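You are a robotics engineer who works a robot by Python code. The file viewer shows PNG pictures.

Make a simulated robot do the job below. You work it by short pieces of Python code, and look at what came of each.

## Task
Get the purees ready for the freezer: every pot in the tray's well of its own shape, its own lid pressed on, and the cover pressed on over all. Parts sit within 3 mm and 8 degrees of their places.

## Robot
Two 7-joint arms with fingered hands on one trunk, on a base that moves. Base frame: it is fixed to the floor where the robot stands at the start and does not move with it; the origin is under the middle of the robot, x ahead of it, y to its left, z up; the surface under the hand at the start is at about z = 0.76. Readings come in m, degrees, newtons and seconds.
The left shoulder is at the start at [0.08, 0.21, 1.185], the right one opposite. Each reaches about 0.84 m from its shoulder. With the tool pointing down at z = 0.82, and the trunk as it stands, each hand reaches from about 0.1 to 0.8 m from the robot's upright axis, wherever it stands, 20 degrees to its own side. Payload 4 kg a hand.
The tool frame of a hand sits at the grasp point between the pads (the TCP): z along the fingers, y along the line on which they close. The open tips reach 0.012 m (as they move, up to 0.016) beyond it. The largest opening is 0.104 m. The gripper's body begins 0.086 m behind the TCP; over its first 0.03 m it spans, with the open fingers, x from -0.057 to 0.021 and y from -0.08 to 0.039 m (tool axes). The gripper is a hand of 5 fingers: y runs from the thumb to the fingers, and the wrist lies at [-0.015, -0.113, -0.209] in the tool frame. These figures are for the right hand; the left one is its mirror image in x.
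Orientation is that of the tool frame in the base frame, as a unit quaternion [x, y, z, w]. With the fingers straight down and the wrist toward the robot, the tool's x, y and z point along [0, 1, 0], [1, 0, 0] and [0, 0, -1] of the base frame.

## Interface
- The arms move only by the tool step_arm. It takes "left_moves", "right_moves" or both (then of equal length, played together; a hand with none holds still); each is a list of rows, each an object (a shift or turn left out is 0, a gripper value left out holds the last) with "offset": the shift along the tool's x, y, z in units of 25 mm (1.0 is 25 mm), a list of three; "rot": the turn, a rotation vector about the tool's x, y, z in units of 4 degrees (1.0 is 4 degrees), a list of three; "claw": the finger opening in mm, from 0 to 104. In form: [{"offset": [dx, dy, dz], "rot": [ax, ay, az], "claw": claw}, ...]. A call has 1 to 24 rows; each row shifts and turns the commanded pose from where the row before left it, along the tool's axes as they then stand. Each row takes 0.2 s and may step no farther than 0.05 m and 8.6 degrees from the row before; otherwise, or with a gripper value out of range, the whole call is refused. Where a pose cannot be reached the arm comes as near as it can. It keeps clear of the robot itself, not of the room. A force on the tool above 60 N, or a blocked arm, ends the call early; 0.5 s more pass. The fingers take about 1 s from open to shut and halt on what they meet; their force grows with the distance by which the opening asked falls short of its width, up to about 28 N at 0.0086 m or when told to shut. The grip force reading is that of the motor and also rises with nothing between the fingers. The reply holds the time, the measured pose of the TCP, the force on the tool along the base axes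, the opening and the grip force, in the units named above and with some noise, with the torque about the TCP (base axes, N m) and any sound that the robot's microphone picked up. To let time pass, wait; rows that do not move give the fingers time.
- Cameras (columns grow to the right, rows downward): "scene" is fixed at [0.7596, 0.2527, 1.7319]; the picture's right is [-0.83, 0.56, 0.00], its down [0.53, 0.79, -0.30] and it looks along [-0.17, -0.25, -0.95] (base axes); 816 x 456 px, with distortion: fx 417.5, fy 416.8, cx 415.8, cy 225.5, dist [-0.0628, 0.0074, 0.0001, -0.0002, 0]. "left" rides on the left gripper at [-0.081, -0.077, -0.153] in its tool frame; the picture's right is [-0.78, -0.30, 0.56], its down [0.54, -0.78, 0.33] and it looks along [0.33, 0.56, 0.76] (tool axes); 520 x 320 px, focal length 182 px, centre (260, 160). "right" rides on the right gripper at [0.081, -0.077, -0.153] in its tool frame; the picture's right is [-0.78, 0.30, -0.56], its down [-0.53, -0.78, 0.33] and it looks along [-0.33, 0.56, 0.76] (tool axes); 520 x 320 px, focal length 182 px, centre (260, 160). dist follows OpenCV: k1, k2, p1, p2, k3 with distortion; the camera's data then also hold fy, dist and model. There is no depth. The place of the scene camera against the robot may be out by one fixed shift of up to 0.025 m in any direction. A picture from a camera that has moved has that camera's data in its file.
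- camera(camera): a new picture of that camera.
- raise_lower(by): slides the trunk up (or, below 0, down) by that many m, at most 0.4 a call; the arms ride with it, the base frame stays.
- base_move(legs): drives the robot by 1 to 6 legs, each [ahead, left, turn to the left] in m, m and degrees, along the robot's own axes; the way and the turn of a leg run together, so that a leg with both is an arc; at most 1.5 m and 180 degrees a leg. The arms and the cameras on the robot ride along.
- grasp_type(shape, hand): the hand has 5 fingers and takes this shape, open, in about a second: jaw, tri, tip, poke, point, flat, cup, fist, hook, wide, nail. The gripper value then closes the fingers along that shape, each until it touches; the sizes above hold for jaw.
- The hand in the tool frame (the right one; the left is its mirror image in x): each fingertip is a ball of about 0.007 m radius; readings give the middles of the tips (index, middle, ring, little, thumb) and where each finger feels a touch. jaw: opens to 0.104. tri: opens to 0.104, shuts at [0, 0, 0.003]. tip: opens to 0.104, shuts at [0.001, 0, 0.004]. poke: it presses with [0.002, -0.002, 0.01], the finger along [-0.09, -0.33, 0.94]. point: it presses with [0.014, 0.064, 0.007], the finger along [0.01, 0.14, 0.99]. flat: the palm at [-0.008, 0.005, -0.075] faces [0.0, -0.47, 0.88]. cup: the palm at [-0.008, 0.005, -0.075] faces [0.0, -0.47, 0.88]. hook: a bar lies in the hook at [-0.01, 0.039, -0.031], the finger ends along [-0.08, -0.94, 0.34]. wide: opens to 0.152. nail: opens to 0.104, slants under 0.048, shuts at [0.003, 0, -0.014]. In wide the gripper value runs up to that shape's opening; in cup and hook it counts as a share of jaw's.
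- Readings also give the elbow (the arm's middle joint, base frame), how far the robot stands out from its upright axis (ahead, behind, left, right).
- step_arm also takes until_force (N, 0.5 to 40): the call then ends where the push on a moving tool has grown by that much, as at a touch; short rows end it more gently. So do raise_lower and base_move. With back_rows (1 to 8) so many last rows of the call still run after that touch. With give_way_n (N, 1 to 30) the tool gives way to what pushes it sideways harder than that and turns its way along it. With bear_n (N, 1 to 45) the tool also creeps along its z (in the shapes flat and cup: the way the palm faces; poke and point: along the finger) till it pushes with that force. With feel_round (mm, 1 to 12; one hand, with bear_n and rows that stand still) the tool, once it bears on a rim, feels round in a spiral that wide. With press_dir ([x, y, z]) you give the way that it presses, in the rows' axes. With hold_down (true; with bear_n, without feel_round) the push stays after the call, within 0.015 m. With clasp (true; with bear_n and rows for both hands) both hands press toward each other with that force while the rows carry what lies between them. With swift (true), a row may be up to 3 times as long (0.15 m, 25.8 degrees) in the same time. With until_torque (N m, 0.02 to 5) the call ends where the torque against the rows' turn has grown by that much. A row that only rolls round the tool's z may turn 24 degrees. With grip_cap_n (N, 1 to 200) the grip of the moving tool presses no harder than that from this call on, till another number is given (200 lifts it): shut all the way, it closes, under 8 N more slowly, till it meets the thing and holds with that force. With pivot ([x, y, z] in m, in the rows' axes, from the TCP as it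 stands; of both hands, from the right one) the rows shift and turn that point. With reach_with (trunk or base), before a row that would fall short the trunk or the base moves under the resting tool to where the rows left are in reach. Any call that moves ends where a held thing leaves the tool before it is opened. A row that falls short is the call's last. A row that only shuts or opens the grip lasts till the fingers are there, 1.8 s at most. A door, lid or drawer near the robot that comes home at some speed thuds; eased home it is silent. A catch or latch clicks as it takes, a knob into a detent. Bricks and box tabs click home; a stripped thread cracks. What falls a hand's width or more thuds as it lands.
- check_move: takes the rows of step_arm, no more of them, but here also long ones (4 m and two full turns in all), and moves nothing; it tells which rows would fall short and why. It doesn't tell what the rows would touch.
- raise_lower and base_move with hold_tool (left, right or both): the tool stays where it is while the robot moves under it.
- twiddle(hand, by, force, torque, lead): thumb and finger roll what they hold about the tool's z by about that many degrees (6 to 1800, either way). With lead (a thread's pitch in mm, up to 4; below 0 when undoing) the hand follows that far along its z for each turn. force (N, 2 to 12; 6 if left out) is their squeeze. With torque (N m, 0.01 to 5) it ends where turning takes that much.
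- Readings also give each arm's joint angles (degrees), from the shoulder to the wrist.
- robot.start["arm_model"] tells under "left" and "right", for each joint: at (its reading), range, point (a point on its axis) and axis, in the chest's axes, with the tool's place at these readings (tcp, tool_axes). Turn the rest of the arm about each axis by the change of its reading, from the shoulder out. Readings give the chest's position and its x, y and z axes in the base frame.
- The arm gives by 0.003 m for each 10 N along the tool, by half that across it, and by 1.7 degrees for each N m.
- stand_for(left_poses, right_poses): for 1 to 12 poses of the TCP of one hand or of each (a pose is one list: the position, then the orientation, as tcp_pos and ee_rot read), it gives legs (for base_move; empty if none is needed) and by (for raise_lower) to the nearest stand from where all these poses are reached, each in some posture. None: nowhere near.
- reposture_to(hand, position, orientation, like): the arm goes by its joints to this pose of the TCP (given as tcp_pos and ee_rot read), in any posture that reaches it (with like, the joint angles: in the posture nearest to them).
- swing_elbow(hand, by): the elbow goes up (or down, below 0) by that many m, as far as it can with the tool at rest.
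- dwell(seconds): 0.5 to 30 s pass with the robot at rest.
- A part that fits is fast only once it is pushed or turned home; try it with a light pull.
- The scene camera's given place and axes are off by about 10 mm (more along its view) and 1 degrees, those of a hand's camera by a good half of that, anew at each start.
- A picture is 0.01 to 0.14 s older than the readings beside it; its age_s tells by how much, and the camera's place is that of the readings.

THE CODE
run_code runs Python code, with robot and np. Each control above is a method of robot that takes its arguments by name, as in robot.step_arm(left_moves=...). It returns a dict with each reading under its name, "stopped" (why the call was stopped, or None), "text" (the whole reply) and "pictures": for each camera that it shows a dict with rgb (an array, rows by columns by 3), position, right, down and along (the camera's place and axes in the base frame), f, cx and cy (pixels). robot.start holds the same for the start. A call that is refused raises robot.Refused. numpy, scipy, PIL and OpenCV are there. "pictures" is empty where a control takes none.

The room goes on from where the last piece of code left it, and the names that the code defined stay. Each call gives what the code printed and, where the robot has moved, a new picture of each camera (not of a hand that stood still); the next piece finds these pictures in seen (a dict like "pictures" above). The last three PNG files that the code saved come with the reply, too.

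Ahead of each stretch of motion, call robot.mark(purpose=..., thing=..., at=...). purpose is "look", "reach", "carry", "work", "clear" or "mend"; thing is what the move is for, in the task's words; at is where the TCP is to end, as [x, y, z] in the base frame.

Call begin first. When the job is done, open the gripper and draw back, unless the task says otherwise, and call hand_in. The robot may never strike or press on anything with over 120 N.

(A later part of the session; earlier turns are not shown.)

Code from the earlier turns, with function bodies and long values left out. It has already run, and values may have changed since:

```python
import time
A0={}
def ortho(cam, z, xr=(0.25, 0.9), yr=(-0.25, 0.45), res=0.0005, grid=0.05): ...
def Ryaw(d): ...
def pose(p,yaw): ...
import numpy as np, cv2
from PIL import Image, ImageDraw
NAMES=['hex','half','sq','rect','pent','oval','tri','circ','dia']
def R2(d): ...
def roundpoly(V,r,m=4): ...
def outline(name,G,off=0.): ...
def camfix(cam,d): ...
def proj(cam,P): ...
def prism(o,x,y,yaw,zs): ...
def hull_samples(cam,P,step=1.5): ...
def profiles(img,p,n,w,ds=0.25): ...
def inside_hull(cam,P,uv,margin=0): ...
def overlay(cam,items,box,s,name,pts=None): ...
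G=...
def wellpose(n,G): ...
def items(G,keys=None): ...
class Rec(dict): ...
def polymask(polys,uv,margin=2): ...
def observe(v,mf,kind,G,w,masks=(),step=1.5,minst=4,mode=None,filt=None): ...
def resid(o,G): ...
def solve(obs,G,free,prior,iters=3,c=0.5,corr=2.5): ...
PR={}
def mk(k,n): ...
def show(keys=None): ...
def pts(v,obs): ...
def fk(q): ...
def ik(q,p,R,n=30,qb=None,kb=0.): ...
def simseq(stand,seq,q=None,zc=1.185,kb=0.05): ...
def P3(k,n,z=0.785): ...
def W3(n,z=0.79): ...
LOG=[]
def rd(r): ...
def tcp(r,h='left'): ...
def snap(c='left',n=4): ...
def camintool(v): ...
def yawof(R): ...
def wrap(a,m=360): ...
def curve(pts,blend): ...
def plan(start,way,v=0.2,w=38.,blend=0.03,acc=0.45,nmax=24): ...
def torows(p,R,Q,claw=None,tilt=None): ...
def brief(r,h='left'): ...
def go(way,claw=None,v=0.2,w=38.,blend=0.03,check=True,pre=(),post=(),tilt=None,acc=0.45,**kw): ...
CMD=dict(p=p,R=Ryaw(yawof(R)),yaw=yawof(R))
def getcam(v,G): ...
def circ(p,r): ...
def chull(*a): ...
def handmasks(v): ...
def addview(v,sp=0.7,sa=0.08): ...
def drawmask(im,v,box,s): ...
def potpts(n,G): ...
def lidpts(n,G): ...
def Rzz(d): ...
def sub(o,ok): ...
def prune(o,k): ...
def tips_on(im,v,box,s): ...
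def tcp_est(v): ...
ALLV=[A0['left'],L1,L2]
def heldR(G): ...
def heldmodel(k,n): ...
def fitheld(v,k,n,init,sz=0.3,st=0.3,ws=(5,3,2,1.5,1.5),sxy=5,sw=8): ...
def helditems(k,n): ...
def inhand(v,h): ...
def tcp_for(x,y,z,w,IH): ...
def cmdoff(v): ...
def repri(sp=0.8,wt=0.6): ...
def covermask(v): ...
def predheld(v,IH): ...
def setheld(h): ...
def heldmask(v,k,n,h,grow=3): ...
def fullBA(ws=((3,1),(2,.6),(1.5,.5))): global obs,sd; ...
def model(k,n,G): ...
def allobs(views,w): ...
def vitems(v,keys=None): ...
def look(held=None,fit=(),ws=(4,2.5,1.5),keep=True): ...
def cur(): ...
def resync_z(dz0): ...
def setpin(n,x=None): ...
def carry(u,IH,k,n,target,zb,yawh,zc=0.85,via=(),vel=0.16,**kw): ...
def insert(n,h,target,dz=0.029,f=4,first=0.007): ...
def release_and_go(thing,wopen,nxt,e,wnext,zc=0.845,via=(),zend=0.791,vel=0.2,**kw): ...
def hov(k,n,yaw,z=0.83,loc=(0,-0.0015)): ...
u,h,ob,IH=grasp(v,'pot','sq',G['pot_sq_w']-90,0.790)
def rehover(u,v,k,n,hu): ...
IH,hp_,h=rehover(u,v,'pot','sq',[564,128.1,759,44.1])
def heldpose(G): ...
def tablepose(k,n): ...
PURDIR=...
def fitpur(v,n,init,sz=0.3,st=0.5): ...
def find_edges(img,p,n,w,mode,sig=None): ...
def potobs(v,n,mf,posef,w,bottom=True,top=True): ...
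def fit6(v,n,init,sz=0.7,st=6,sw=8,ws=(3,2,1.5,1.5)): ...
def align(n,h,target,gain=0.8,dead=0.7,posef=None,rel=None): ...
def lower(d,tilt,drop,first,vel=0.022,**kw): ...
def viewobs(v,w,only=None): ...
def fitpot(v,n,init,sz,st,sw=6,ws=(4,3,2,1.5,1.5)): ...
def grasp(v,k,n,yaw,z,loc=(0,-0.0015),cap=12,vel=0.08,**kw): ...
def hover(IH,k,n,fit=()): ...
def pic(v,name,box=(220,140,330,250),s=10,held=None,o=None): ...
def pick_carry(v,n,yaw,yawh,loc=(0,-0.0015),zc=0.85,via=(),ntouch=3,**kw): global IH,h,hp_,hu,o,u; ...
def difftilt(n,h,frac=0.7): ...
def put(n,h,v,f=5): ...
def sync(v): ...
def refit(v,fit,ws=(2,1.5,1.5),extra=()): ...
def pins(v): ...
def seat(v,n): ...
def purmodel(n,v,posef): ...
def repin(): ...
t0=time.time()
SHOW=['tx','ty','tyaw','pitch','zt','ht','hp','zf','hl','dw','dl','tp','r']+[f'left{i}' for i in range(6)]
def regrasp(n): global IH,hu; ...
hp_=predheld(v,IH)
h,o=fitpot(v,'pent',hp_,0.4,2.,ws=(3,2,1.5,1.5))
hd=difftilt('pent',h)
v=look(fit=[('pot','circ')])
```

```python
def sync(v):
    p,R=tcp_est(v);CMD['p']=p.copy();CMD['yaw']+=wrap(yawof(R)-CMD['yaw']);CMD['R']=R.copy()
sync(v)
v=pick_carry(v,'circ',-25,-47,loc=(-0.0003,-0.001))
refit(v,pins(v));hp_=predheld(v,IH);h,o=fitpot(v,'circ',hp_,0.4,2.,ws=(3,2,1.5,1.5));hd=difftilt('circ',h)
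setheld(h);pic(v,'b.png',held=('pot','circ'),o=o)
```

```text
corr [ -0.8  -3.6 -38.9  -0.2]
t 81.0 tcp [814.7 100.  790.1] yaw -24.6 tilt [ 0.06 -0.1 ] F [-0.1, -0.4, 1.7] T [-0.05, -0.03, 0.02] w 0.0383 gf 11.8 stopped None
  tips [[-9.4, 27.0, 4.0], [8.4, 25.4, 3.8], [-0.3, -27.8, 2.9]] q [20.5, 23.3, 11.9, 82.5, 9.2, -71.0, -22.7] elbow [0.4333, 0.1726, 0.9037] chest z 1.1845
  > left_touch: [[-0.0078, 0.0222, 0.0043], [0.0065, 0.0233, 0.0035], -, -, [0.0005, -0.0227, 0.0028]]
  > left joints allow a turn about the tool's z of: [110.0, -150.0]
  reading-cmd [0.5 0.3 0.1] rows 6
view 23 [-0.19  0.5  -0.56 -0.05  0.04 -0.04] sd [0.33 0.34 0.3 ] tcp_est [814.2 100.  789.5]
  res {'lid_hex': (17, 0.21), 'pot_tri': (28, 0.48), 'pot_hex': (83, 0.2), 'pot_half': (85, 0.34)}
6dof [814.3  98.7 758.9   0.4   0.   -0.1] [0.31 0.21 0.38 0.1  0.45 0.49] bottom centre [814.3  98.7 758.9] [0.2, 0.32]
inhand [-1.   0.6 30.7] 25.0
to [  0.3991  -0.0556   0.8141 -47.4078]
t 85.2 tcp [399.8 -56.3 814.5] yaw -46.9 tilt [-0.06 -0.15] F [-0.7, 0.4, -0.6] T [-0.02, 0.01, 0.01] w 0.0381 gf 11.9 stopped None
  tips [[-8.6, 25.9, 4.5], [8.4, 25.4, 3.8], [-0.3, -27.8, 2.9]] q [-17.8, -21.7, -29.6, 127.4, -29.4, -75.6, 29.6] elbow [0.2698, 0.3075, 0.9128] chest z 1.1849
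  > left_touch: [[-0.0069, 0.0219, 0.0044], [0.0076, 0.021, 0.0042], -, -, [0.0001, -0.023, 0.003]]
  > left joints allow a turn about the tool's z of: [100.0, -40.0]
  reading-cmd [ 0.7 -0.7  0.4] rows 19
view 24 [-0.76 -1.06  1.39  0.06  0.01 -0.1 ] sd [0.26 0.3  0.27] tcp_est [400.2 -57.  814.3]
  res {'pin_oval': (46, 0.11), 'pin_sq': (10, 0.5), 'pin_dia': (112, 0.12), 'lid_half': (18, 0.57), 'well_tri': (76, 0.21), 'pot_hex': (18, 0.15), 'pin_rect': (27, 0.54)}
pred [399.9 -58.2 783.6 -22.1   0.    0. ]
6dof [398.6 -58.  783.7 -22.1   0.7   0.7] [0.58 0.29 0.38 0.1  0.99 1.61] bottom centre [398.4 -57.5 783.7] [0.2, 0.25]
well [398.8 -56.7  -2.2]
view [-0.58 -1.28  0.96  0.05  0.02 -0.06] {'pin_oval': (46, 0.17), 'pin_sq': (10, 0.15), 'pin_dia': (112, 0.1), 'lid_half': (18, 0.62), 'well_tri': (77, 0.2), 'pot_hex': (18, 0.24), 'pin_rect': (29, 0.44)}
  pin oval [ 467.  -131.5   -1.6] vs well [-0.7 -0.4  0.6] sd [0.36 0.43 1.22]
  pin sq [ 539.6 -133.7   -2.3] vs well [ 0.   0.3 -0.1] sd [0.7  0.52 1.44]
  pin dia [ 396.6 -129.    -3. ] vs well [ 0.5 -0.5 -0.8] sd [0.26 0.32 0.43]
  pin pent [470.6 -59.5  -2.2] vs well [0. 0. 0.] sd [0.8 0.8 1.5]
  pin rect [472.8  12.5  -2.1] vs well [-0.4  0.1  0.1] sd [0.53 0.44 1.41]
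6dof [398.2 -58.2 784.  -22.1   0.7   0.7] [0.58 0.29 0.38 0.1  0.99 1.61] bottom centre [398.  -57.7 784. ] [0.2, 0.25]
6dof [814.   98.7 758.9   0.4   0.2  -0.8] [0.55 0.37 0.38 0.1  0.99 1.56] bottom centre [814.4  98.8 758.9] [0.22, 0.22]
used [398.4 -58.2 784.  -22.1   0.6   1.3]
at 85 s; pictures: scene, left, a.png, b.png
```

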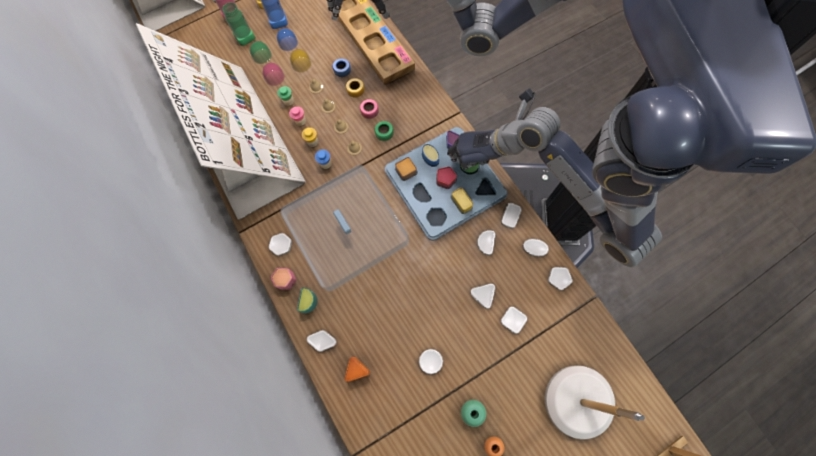

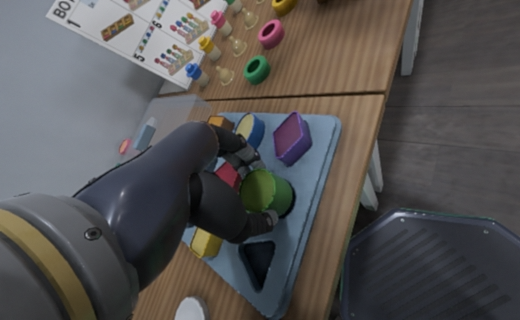

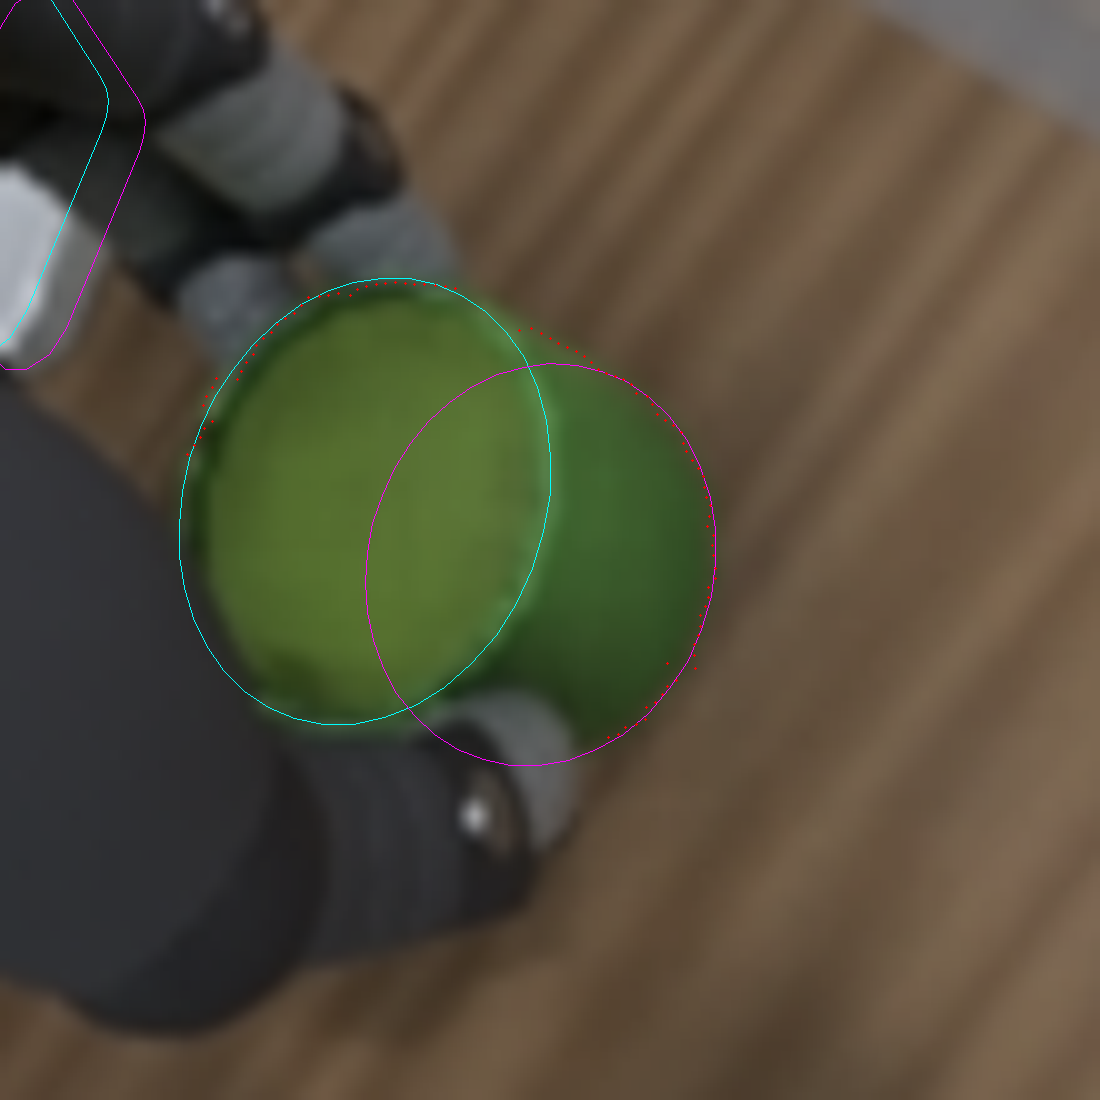

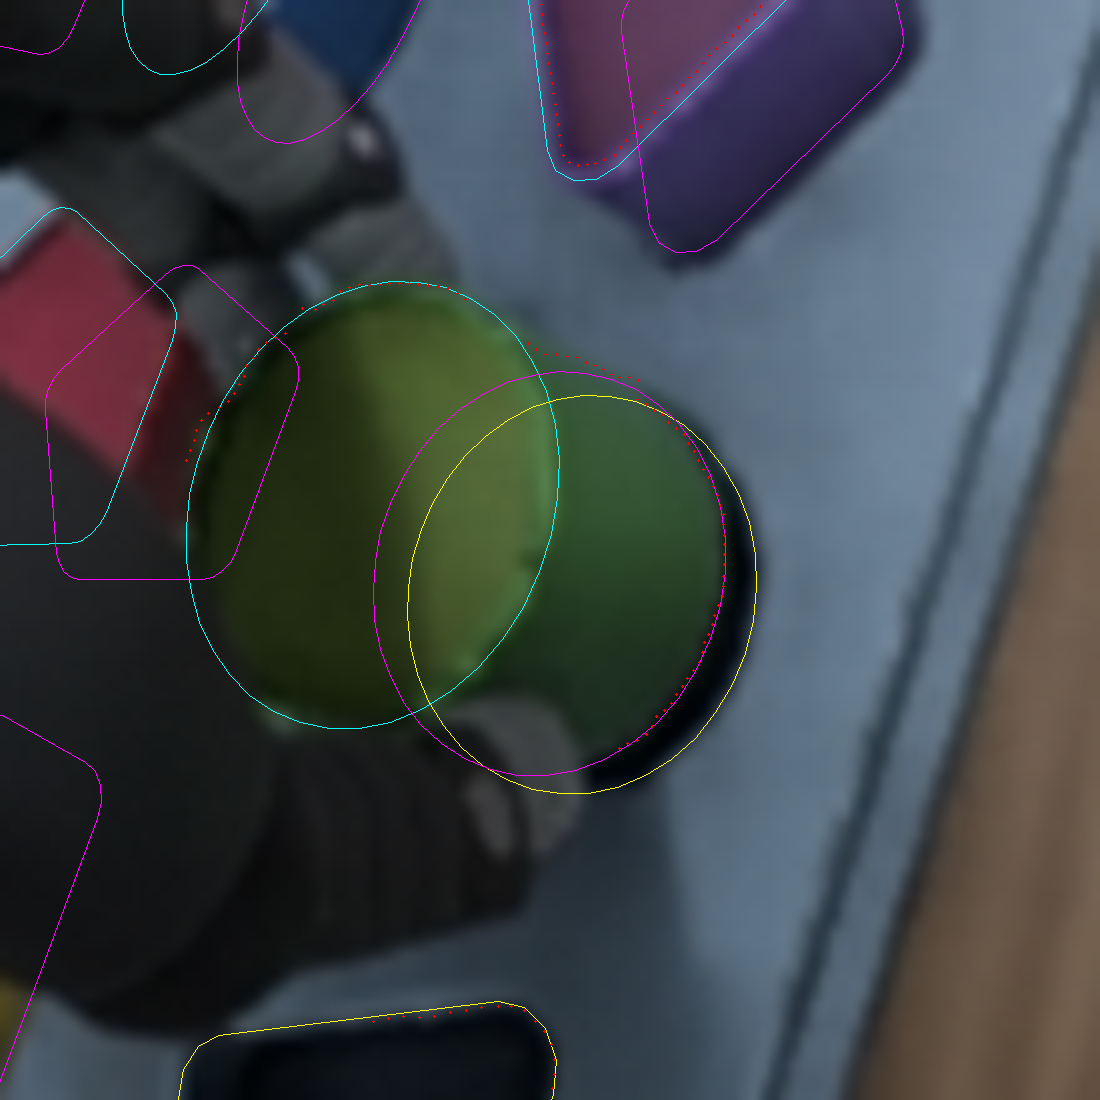

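```python
put('circ',hd,v)
r=release_and_go('round pot',49,'triangular pot',hov('pot','tri',G['pot_tri_w']-60,z=0.832,loc=(0,0.0048)),63,zc=0.852)
v=look(fit=[('pot','tri')]);sync(v);pic(v,'a.png',(160,0,520,320),4)
```

```text
corr [ 0.62  1.31  0.01 -0.  ] tilt [-0.7  0.  -0. ]
t 87.2 tcp [398.6 -54.3 795.2] yaw -46.9 tilt [-0.45  0.19] F [-0.6, 0.4, 2.8] T [0.02, 0.04, 0.03] w 0.0389 gf 11.9 stopped stopped in row 7 (left hand): the force on the tool changed by as much as was asked; the commanded pose now lies on the row's line, as far along as the tool got
  tips [[-8.6, 25.9, 4.5], [8.4, 25.4, 3.8], [-0.3, -27.8, 2.9]] q [-18.1, -24.3, -28.1, 124.6, -30.3, -70.0, 30.8] elbow [0.2573, 0.3192, 0.917] chest z 1.1849
  > left_touch: [[-0.0061, 0.0225, 0.0035], [0.0068, 0.0211, 0.0042], -, -, [-0.0005, -0.0224, 0.0032]]
  > left joints allow a turn about the tool's z of: [110.0, -50.0]
  > stopped in row 7 (left hand): the force on the tool changed by as much as was asked; the commanded pose now lies on the row's line, as far along as the tool got
bottom above table 5.8
t 88.5 tcp [398.5 -56.1 794. ] yaw -46.9 tilt [-0.45  0.19] F [0.2, 0.2, -0.2] T [-0.03, -0.01, -0.01] w 0.0485 gf 0.1 stopped None
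  tips [[-9.2, 30.9, 4.4], [9.2, 32.3, 3.6], [-1.1, -33.4, 3.5]] q [-18.1, -24.4, -28.1, 124.5, -30.3, -69.8, 30.9] elbow [0.2579, 0.3206, 0.9211] chest z 1.1849
  > left_mean force: [0.3, 0.21, 0.81]
  > left joints allow a turn about the tool's z of: [110.0, -50.0]
t 93.2 tcp [883.9 213.1 831.4] yaw -45.3 tilt [0.11 0.04] F [-0.3, 0.1, 0.2] T [-0.02, -0.01, 0.01] w 0.0606 gf 0.1 stopped None
  tips [[-9.1, 38.7, 4.0], [9.3, 39.2, 4.8], [-0.1, -39.2, 2.8]] q [36.5, 46.8, 22.3, 57.0, 17.0, -84.7, -64.1] elbow [0.5413, 0.197, 0.97] chest z 1.1848
  > left joints allow a turn about the tool's z of: [40.0, -150.0]
  reading-cmd [-2.7  2.2 -0.6] rows 18
view 25 [-0.09  0.46 -0.67 -0.05  0.02  0.05] sd [0.39 0.42 0.53] tcp_est [884.  213.7 831.7]
  res {'lid_dia': (35, 0.19), 'pot_tri': (74, 0.32), 'pot_hex': (50, 0.22), 'pot_half': (87, 0.35)}
  fit {'pot_tri_x': (890.7, -0.2, 0.3), 'pot_tri_y': (207.4, -0.1, 0.4), 'pot_tri_w': (14.5, 0.0, 0.6)}
at 93 s; pictures: scene, left, a.png
```

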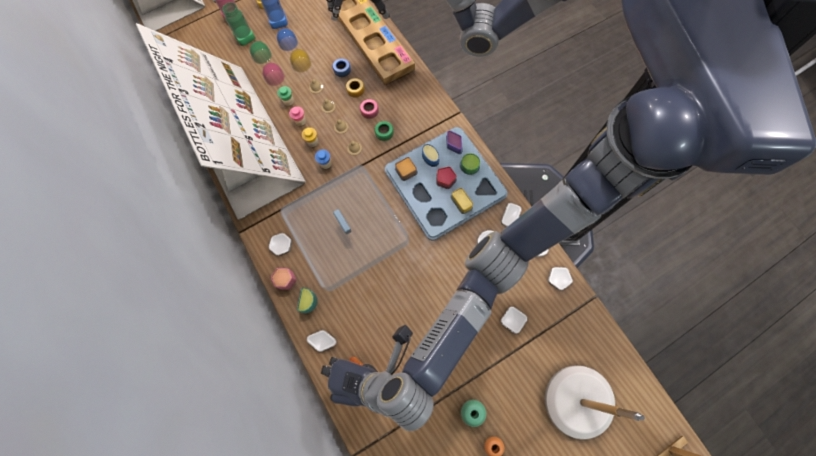

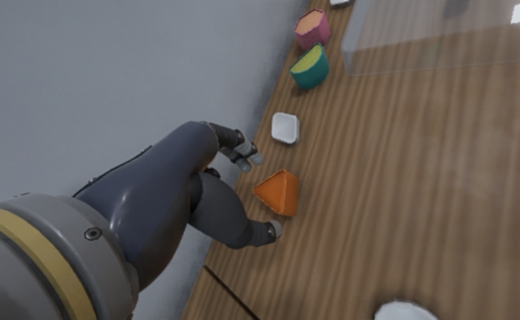

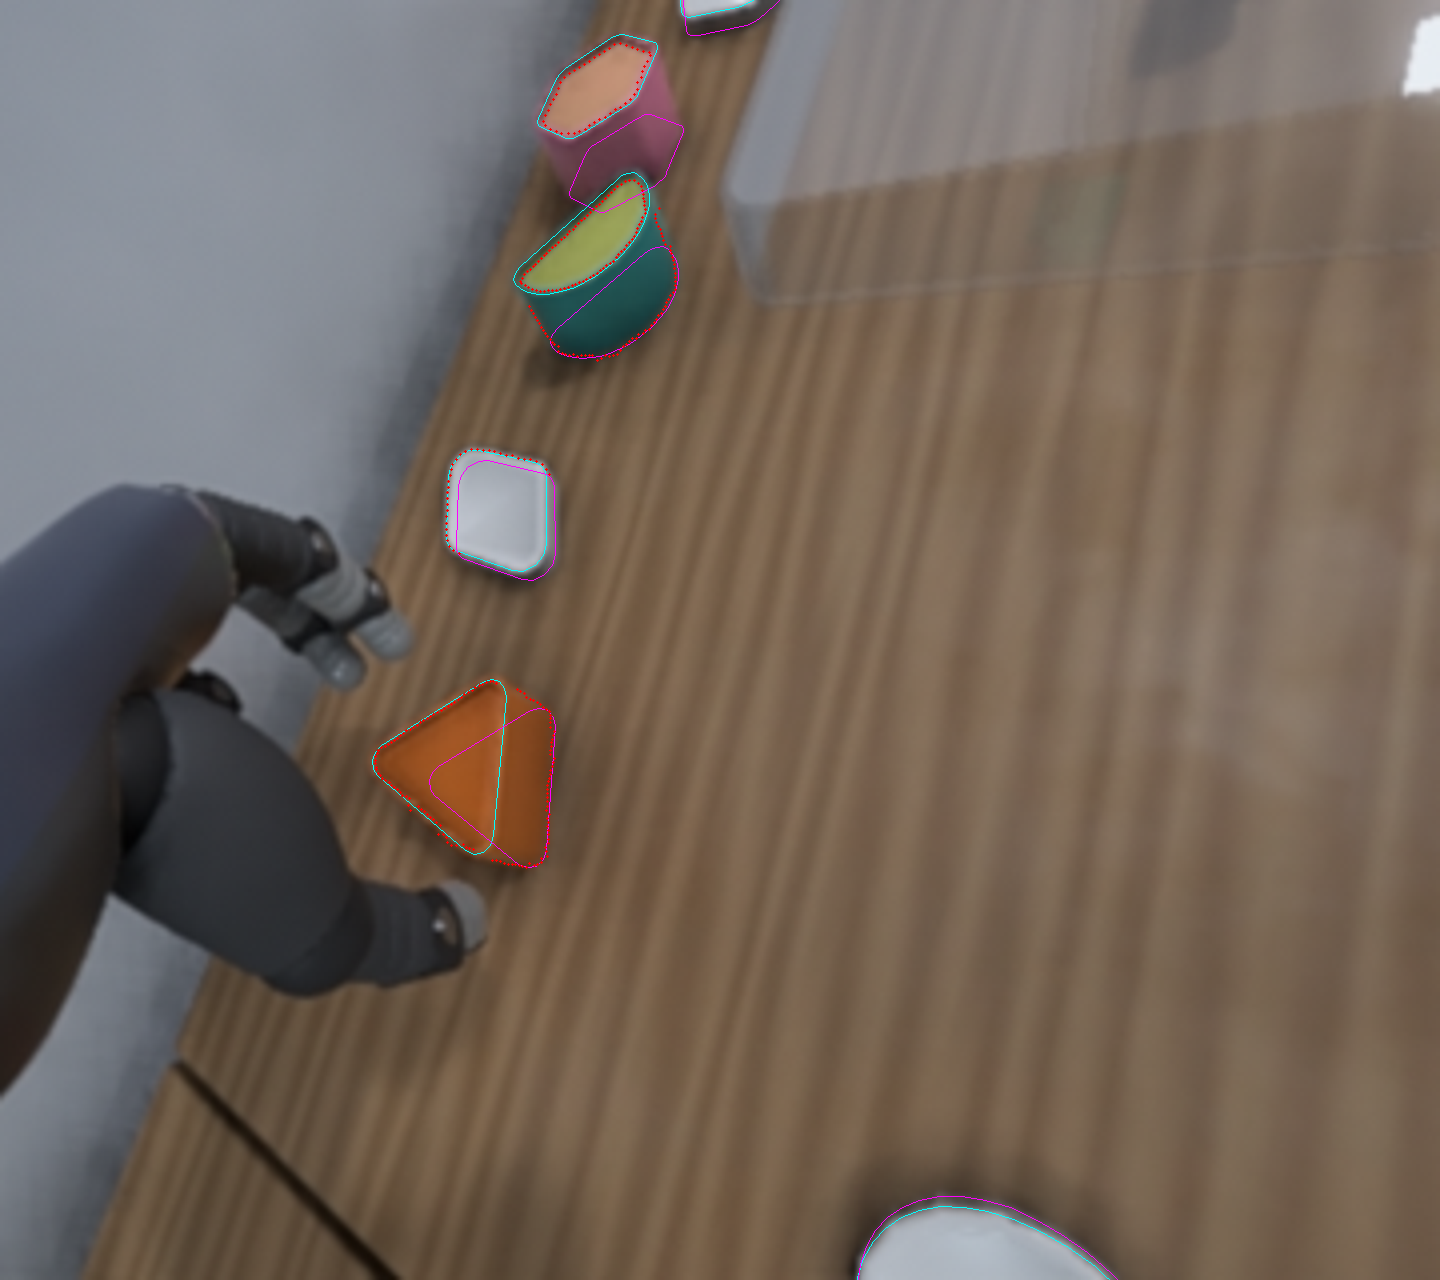

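```python
def pick_carry2(v,n,yaw,yawh,**kw):
    global hd,h,o,hp_
    v=pick_carry(v,n,yaw,yawh,**kw)
    refit(v,pins(v));hp_=predheld(v,IH);h,o=fitpot(v,n,hp_,0.4,2.,ws=(3,2,1.5,1.5));hd=difftilt(n,h)
    setheld(h);pic(v,'b.png',held=('pot',n),o=o);return v
v=pick_carry2(v,'tri',G['pot_tri_w']-60,-62,loc=(0.0002,0.0052))
```

```text
corr [  3.   -2.7 -41.7  -0.1]
t 96.0 tcp [887.  210.6 790.6] yaw -45.3 tilt [0.11 0.04] F [-0.8, 0.0, 0.0] T [0.02, -0.01, 0.0] w 0.0405 gf 11.9 stopped None
  tips [[-8.1, 28.4, 4.0], [9.0, 28.4, 4.0], [-0.4, -29.1, 3.3]] q [36.7, 45.2, 22.5, 51.4, 17.8, -78.3, -66.9] elbow [0.5379, 0.1968, 0.9603] chest z 1.1848
  > left_touch: [[-0.0087, 0.0228, 0.0044], [0.0076, 0.0235, 0.0046], -, -, [0.0014, -0.0244, 0.0033]]
  > left joints allow a turn about the tool's z of: [40.0, -140.0]
  reading-cmd [ 0.  -0.4  0.6] rows 6
view 26 [-0.12  0.23 -1.11 -0.03  0.04  0.07] sd [0.37 0.41 0.52] tcp_est [886.2 210.8 790.5]
  res {'lid_dia': (39, 0.2), 'pot_hex': (13, 0.15), 'pot_half': (98, 0.39)}
6dof [891.4 207.1 758.9  14.6   0.1  -0. ] [0.33 0.26 0.39 0.79 0.48 0.48] bottom centre [891.4 207.1 758.9] [0.3, 0.48]
inhand [ 1.   6.4 31.6] 60.0
to [  0.3981   0.0205   0.8141 -62.2944]
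t 101.4 tcp [400.4  17.3 816.6] yaw -61.8 tilt [-0.19 -0.17] F [-0.5, 1.2, -0.7] T [-0.01, 0.03, 0.0] w 0.0409 gf 12.0 stopped None
  tips [[-9.1, 26.6, 4.1], [7.7, 26.9, 3.8], [-0.4, -29.1, 3.3]] q [0.2, -46.8, -17.3, 137.8, -1.4, -56.6, -18.5] elbow [0.1499, 0.3371, 0.9947] chest z 1.1853
  > left_touch: [[-0.0074, 0.0222, 0.004], [0.0085, 0.0228, 0.0039], -, -, [0.0016, -0.0238, 0.0021]]
  > left joints allow a turn about the tool's z of: [80.0, -20.0]
  reading-cmd [ 2.3 -3.2  2.5] rows 22
view 27 [ 0.23  0.25 -1.4   0.05  0.04 -0.02] sd [0.29 0.34 0.17] tcp_est [399.4  17.3 816.6]
  res {'pin_oval': (65, 0.14), 'pin_dia': (81, 0.19), 'pin_pent': (12, 0.29), 'pin_circ': (42, 0.84), 'lid_half': (45, 0.27), 'well_tri': (28, 0.22), 'lid_rect': (85, 0.19)}
pred [403.2  12.  785.   -1.7   0.    0. ]
6dof [403.   12.9 785.1  -1.7   2.    2.4] [0.48 0.37 0.4  0.8  1.14 1.37] bottom centre [401.9  14.  785.1] [0.13, 0.46]
well [401.6  15.2  -2.2]
view [ 0.12  0.42 -1.19  0.04  0.01 -0.08] {'pin_oval': (65, 0.11), 'pin_dia': (81, 0.17), 'pin_pent': (12, 0.21), 'pin_circ': (42, 0.47), 'lid_half': (45, 0.21), 'well_tri': (29, 0.11), 'lid_rect': (84, 0.17)}
  pin oval [ 467.6 -131.    -1. ] vs well [-0.2  0.1  1.1] sd [0.36 0.44 1.1 ]
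  pin sq [ 539.6 -134.    -2.2] vs well [0. 0. 0.] sd [0.7 0.7 1.5]
  pin dia [ 397.1 -128.7   -3. ] vs well [ 1.  -0.2 -0.9] sd [0.28 0.4  0.61]
  pin pent [470.5 -59.5  -2. ] vs well [-0.  -0.   0.2] sd [0.77 0.53 1.42]
  pin circ [398.  -56.1  -2.2] vs well [-0.9  0.6  0. ] sd [0.43 0.48 1.49]
  pin rect [473.2  12.4  -2.2] vs well [0. 0. 0.] sd [0.7 0.7 1.5]
6dof [403.3  13.1 784.9  -1.6   1.9   2.4] [0.49 0.37 0.4  0.81 1.15 1.38] bottom centre [402.1  14.1 785. ] [0.13, 0.51]
6dof [891.3 206.9 758.9  14.6   0.5  -0.5] [0.49 0.38 0.4  0.91 1.23 1.3 ] bottom centre [891.5 207.2 758.9] [0.3, 0.46]
used [403.4  13.2 784.9  -1.6   1.6   2.7]
at 101 s; pictures: scene, left, a.png, b.png
```

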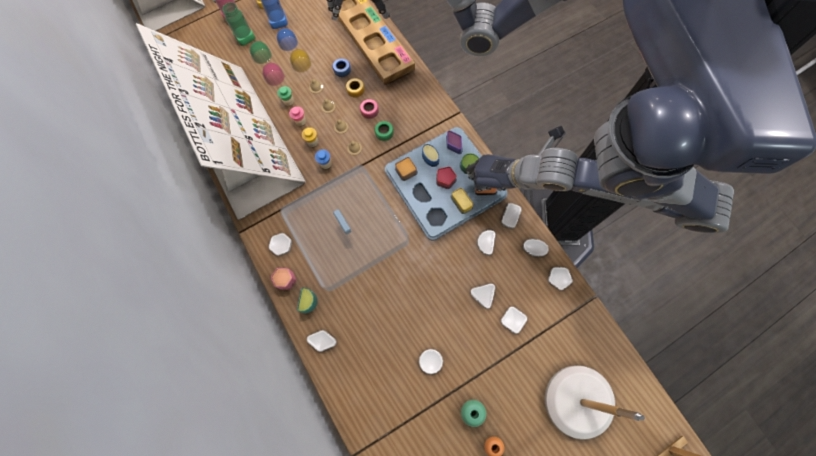

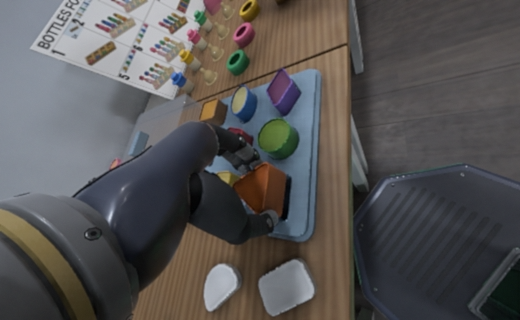

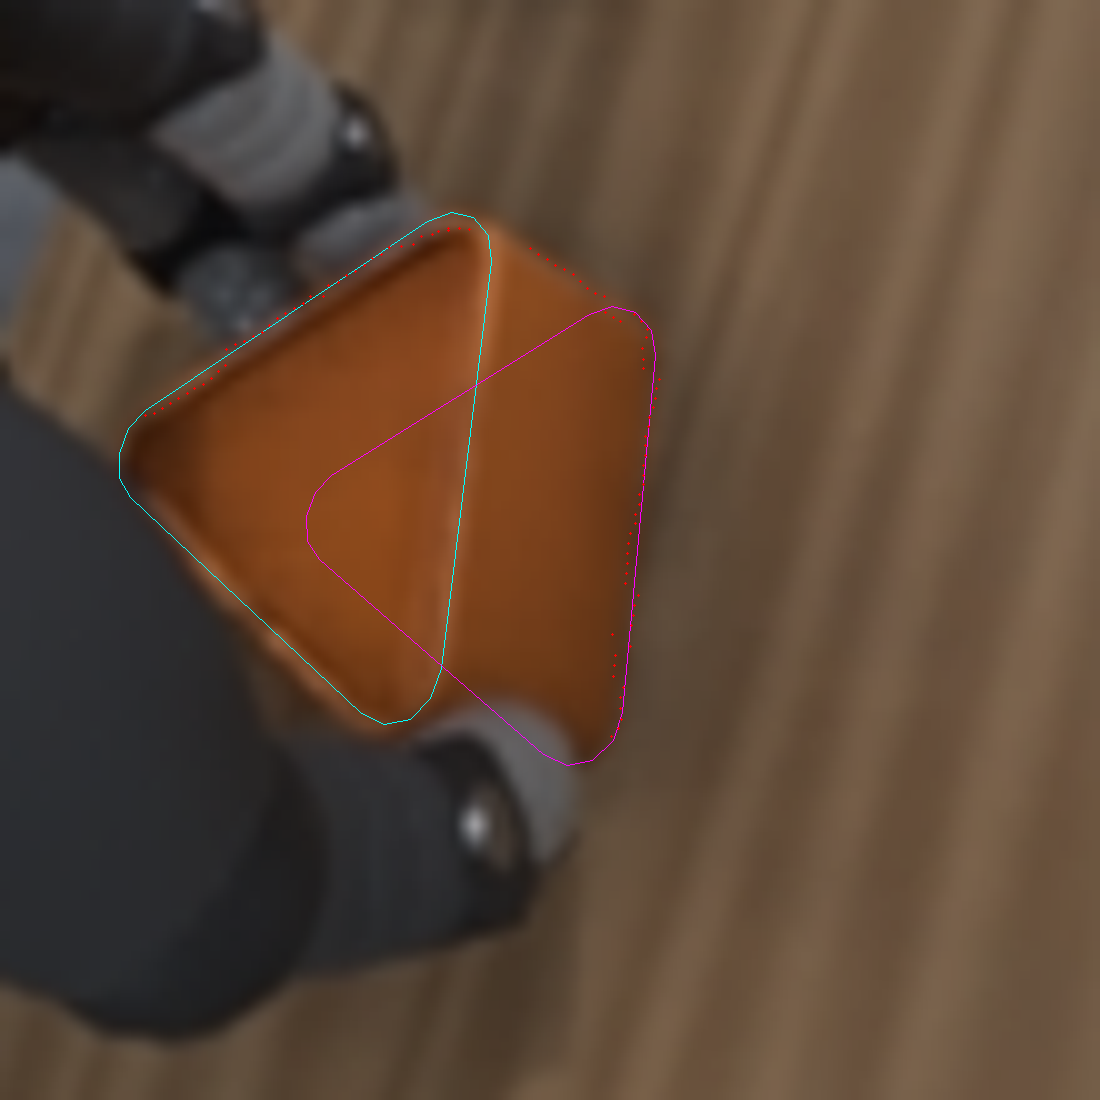

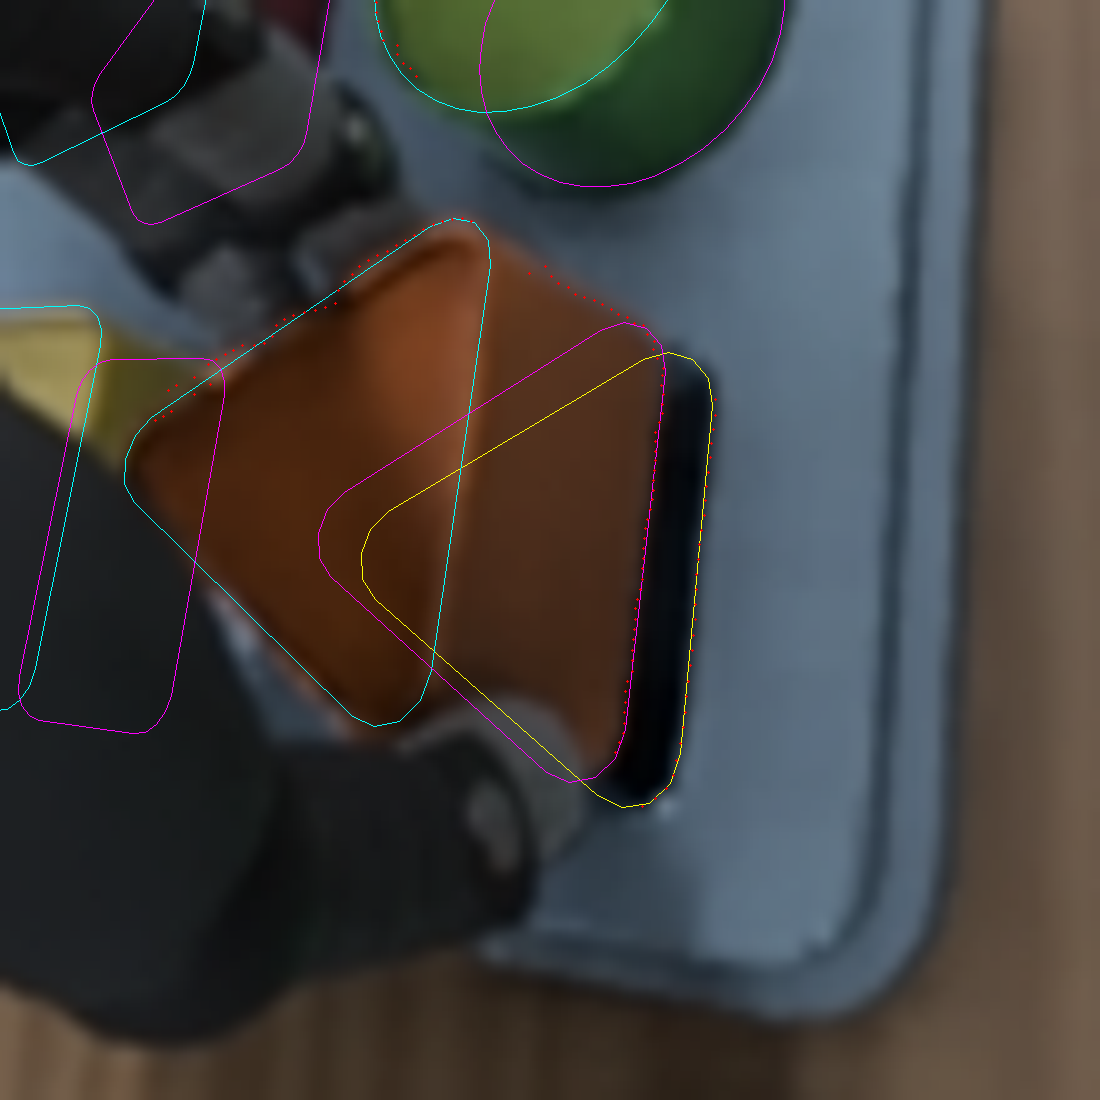

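```python
for L in LOG:
    p,R=tcp(L);bx,by,hd_=L['robot x, y, heading'];c=np.array(L['chest position'][:2]);so=L['stands out']
    if p[0]<0.62:continue
    a=R2(hd_)[:,0];l=R2(hd_)[:,1]
    print(np.round(p,3),'yaw %.0f w %.0f'%(yawof(R),L['left_gripper_width']*1e3),'| angle %.0f support %.0f'%(hd_-yawof(R),(so[0]-(p[:2]-[bx,by])@a)*1e3),'| angle %.0f support %.0f'%(hd_+90-yawof(R),(so[2]-(p[:2]-[bx,by])@l)*1e3))
ims=[]
byid={x['id']:x for x in ALLV}
for vv in[A0['scene'],byid[19],byid[22],byid[25],A0['right']]:
    cam=getcam(vv,G);im=ortho(cam,G['zt']/1e3,xr=(0.92,1.08),yr=(-0.25,0.35),res=0.0005,grid=0.02);ims.append(im);print(cam['position'])
Image.fromarray(np.vstack(ims)).save('a.png')
```

```text
[ 0.631 -0.053  0.989] yaw -35 w 102 | angle -0 support 156 | angle 90 support 108
[0.632 0.113 0.838] yaw -27 w 49 | angle -8 support 253 | angle 82 support 67
[0.631 0.112 0.79 ] yaw -27 w 25 | angle -8 support 253 | angle 82 support 65
[0.669 0.268 0.83 ] yaw -17 w 54 | angle -18 support 313 | angle 72 support 70
[0.671 0.268 0.791] yaw -21 w 30 | angle -14 support 311 | angle 76 support 68
[0.748 0.18  0.827] yaw -87 w 55 | angle 51 support 197 | angle 141 support 161
[0.742 0.179 0.789] yaw -86 w 33 | angle 51 support 201 | angle 141 support 162
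[0.819 0.292 0.824] yaw 5 w 62 | angle -40 support 204 | angle 50 support 65
[0.819 0.294 0.79 ] yaw 5 w 40 | angle -40 support 205 | angle 50 support 65
[0.814 0.104 0.829] yaw -25 w 62 | angle -10 support 99 | angle 80 support 67
[0.815 0.1   0.79 ] yaw -25 w 38 | angle -11 support 96 | angle 79 support 67
[0.884 0.213 0.831] yaw -45 w 61 | angle 10 support 105 | angle 100 support 89
[0.887 0.211 0.791] yaw -45 w 40 | angle 10 support 101 | angle 100 support 88
[0.75969987 0.26513374 1.73257721]
[0.74822286 0.2051706  0.97686825]
[0.71093323 0.06401245 0.9825532 ]
[0.77114185 0.2123174  0.98412577]
[ 0.47247728 -0.16239177  1.13962105]
at 101 s; pictures: a.png
```

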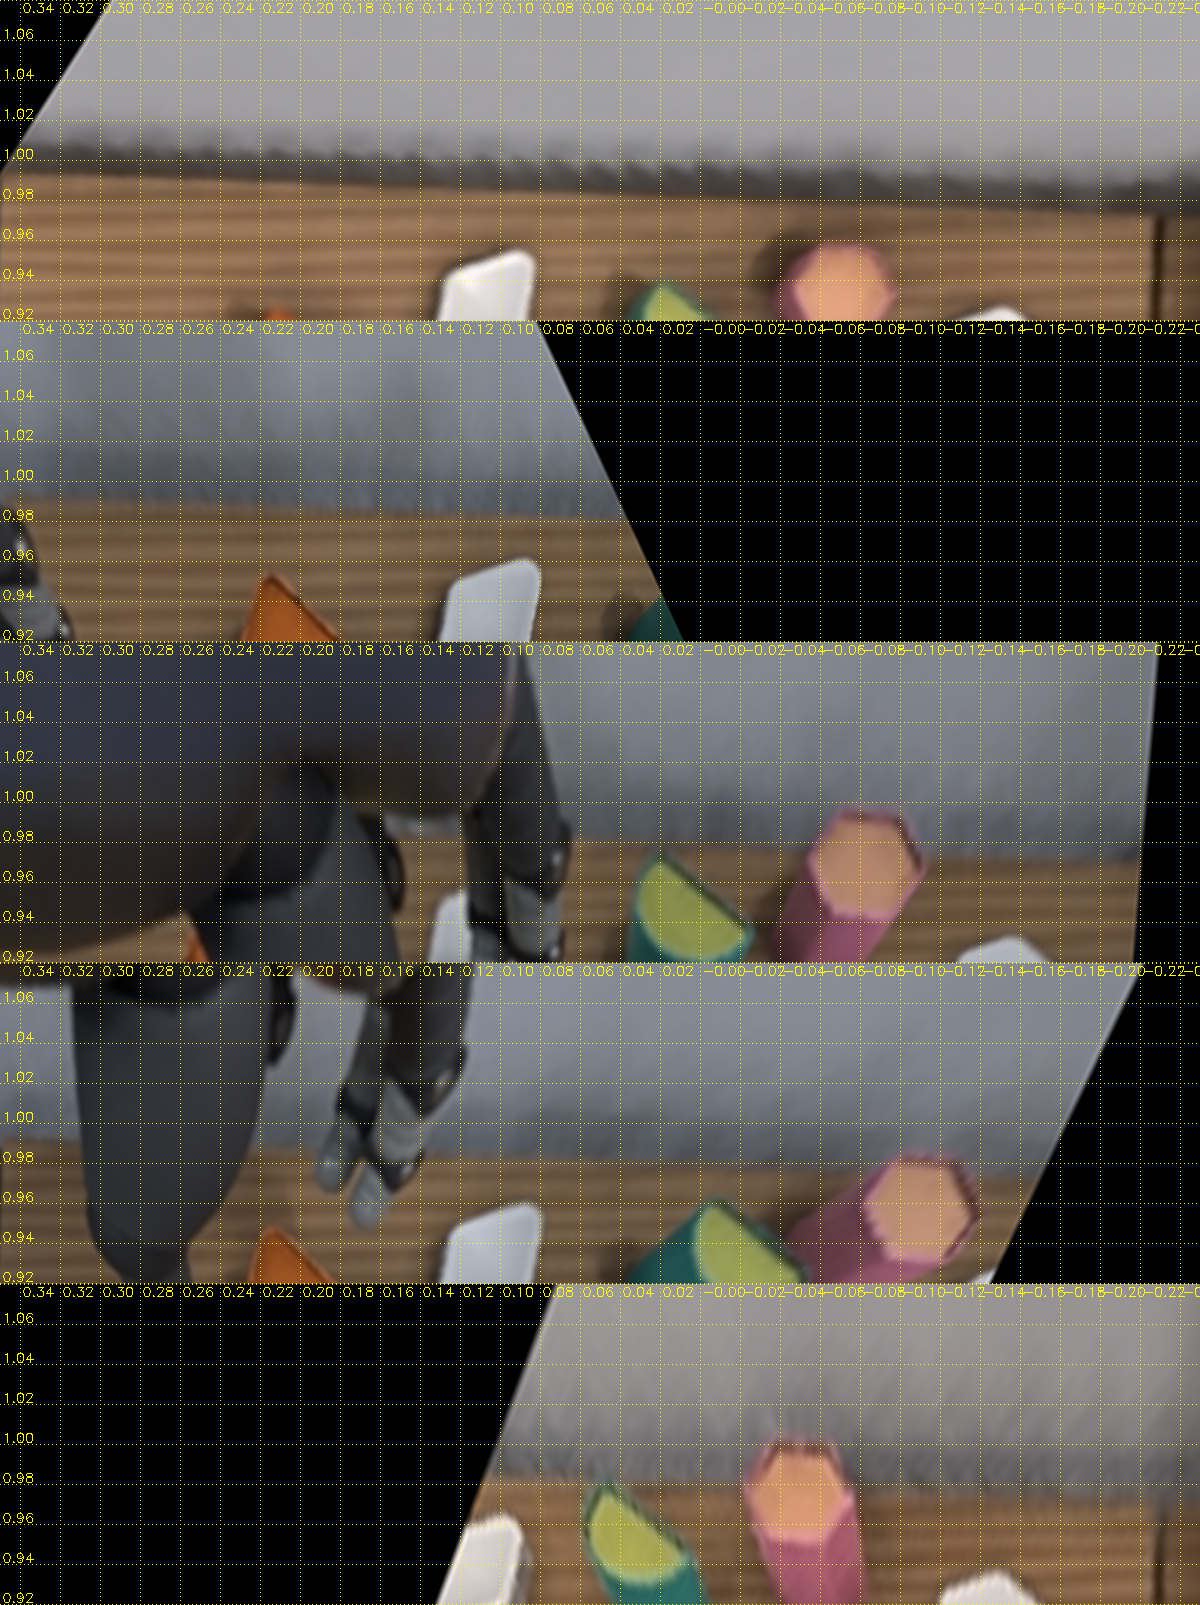

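```python
put('tri',hd,v)
e=hov('pot','half',G['pot_half_w']-180,z=0.835,loc=(0,-0.001));print(e)
r=release_and_go('triangular pot',50,'half-round pot',e,50,zc=0.856)
v=look(fit=[('pot','half'),('pot','hex')]);sync(v);pic(v,'a.png',(160,0,520,320),4)
```

```text
corr [-1.49  1.86 -0.18 -0.56] tilt [-2.   1.2 -0. ]
t 103.4 tcp [398.4  18.7 794.2] yaw -62.5 tilt [-1.86  0.84] F [-1.2, 0.0, -0.3] T [0.06, 0.01, 0.03] w 0.0411 gf 12.2 stopped stopped in row 7 (left hand): the force on the tool changed by as much as was asked; the commanded pose now lies on the row's line, as far along as the tool got
  tips [[-8.5, 25.9, 2.4], [7.7, 26.9, 3.8], [-1.9, -29.6, 3.8]] q [-1.9, -49.8, -14.7, 133.9, 0.4, -47.6, -20.1] elbow [0.1447, 0.3503, 1.0072] chest z 1.1852
  > left_touch: [[-0.0073, 0.021, 0.0026], [0.008, 0.0217, 0.0039], -, -, [0.002, -0.0227, 0.0034]]
  > left joints allow a turn about the tool's z of: [90.0, -10.0]
  > stopped in row 7 (left hand): the force on the tool changed by as much as was asked; the commanded pose now lies on the row's line, as far along as the tool got
bottom above table 3.7
[  0.90443837   0.01738302   0.835      -41.78499301]
t 104.7 tcp [398.3  18.6 794.5] yaw -62.4 tilt [-2.    0.92] F [0.3, 0.6, -0.2] T [0.05, -0.01, 0.01] w 0.0493 gf 0.0 stopped None
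  tips [[-9.6, 31.0, 3.9], [7.7, 31.8, 3.9], [-1.3, -33.6, 3.0]] q [-2.0, -49.9, -14.6, 134.0, 0.5, -47.5, -20.2] elbow [0.1446, 0.3514, 1.0078] chest z 1.1853
  > left_mean force: [-0.1, -0.05, 0.06]
  > left joints allow a turn about the tool's z of: [90.0, -10.0]
t 109.3 tcp [902.7  17.4 832.6] yaw -41.6 tilt [ 0.04 -0.36] F [0.3, 0.0, 0.5] T [0.02, 0.02, -0.02] w 0.05 gf 0.0 stopped None
  tips [[-8.9, 31.5, 3.9], [9.1, 32.6, 4.1], [0.3, -33.1, 3.9]] q [20.4, 48.1, 8.2, 52.7, 14.8, -69.7, -35.3] elbow [0.5375, 0.1474, 0.9704] chest z 1.1855
  > left joints allow a turn about the tool's z of: [40.0, -100.0]
  reading-cmd [-1.7  0.  -2.4] rows 17
view 28 [ 0.48  0.05 -0.74 -0.04  0.05  0.01] sd [0.37 0.42 0.33] tcp_est [903.1  17.9 832.5]
  res {'lid_hex': (44, 0.09), 'lid_dia': (34, 0.16), 'pot_hex': (90, 0.19), 'pot_half': (93, 0.17)}
  fit {'pot_half_x': (904.8, 0.2, 0.3), 'pot_half_y': (17.0, -1.0, 0.3), 'pot_half_w': (140.0, 1.7, 0.6), 'pot_hex_x': (927.7, 1.1, 0.3), 'pot_hex_y': (-59.8, -0.5, 0.3), 'pot_hex_w': (-6.3, -1.8, 0.9)}
at 109 s; pictures: scene, left, a.png
```

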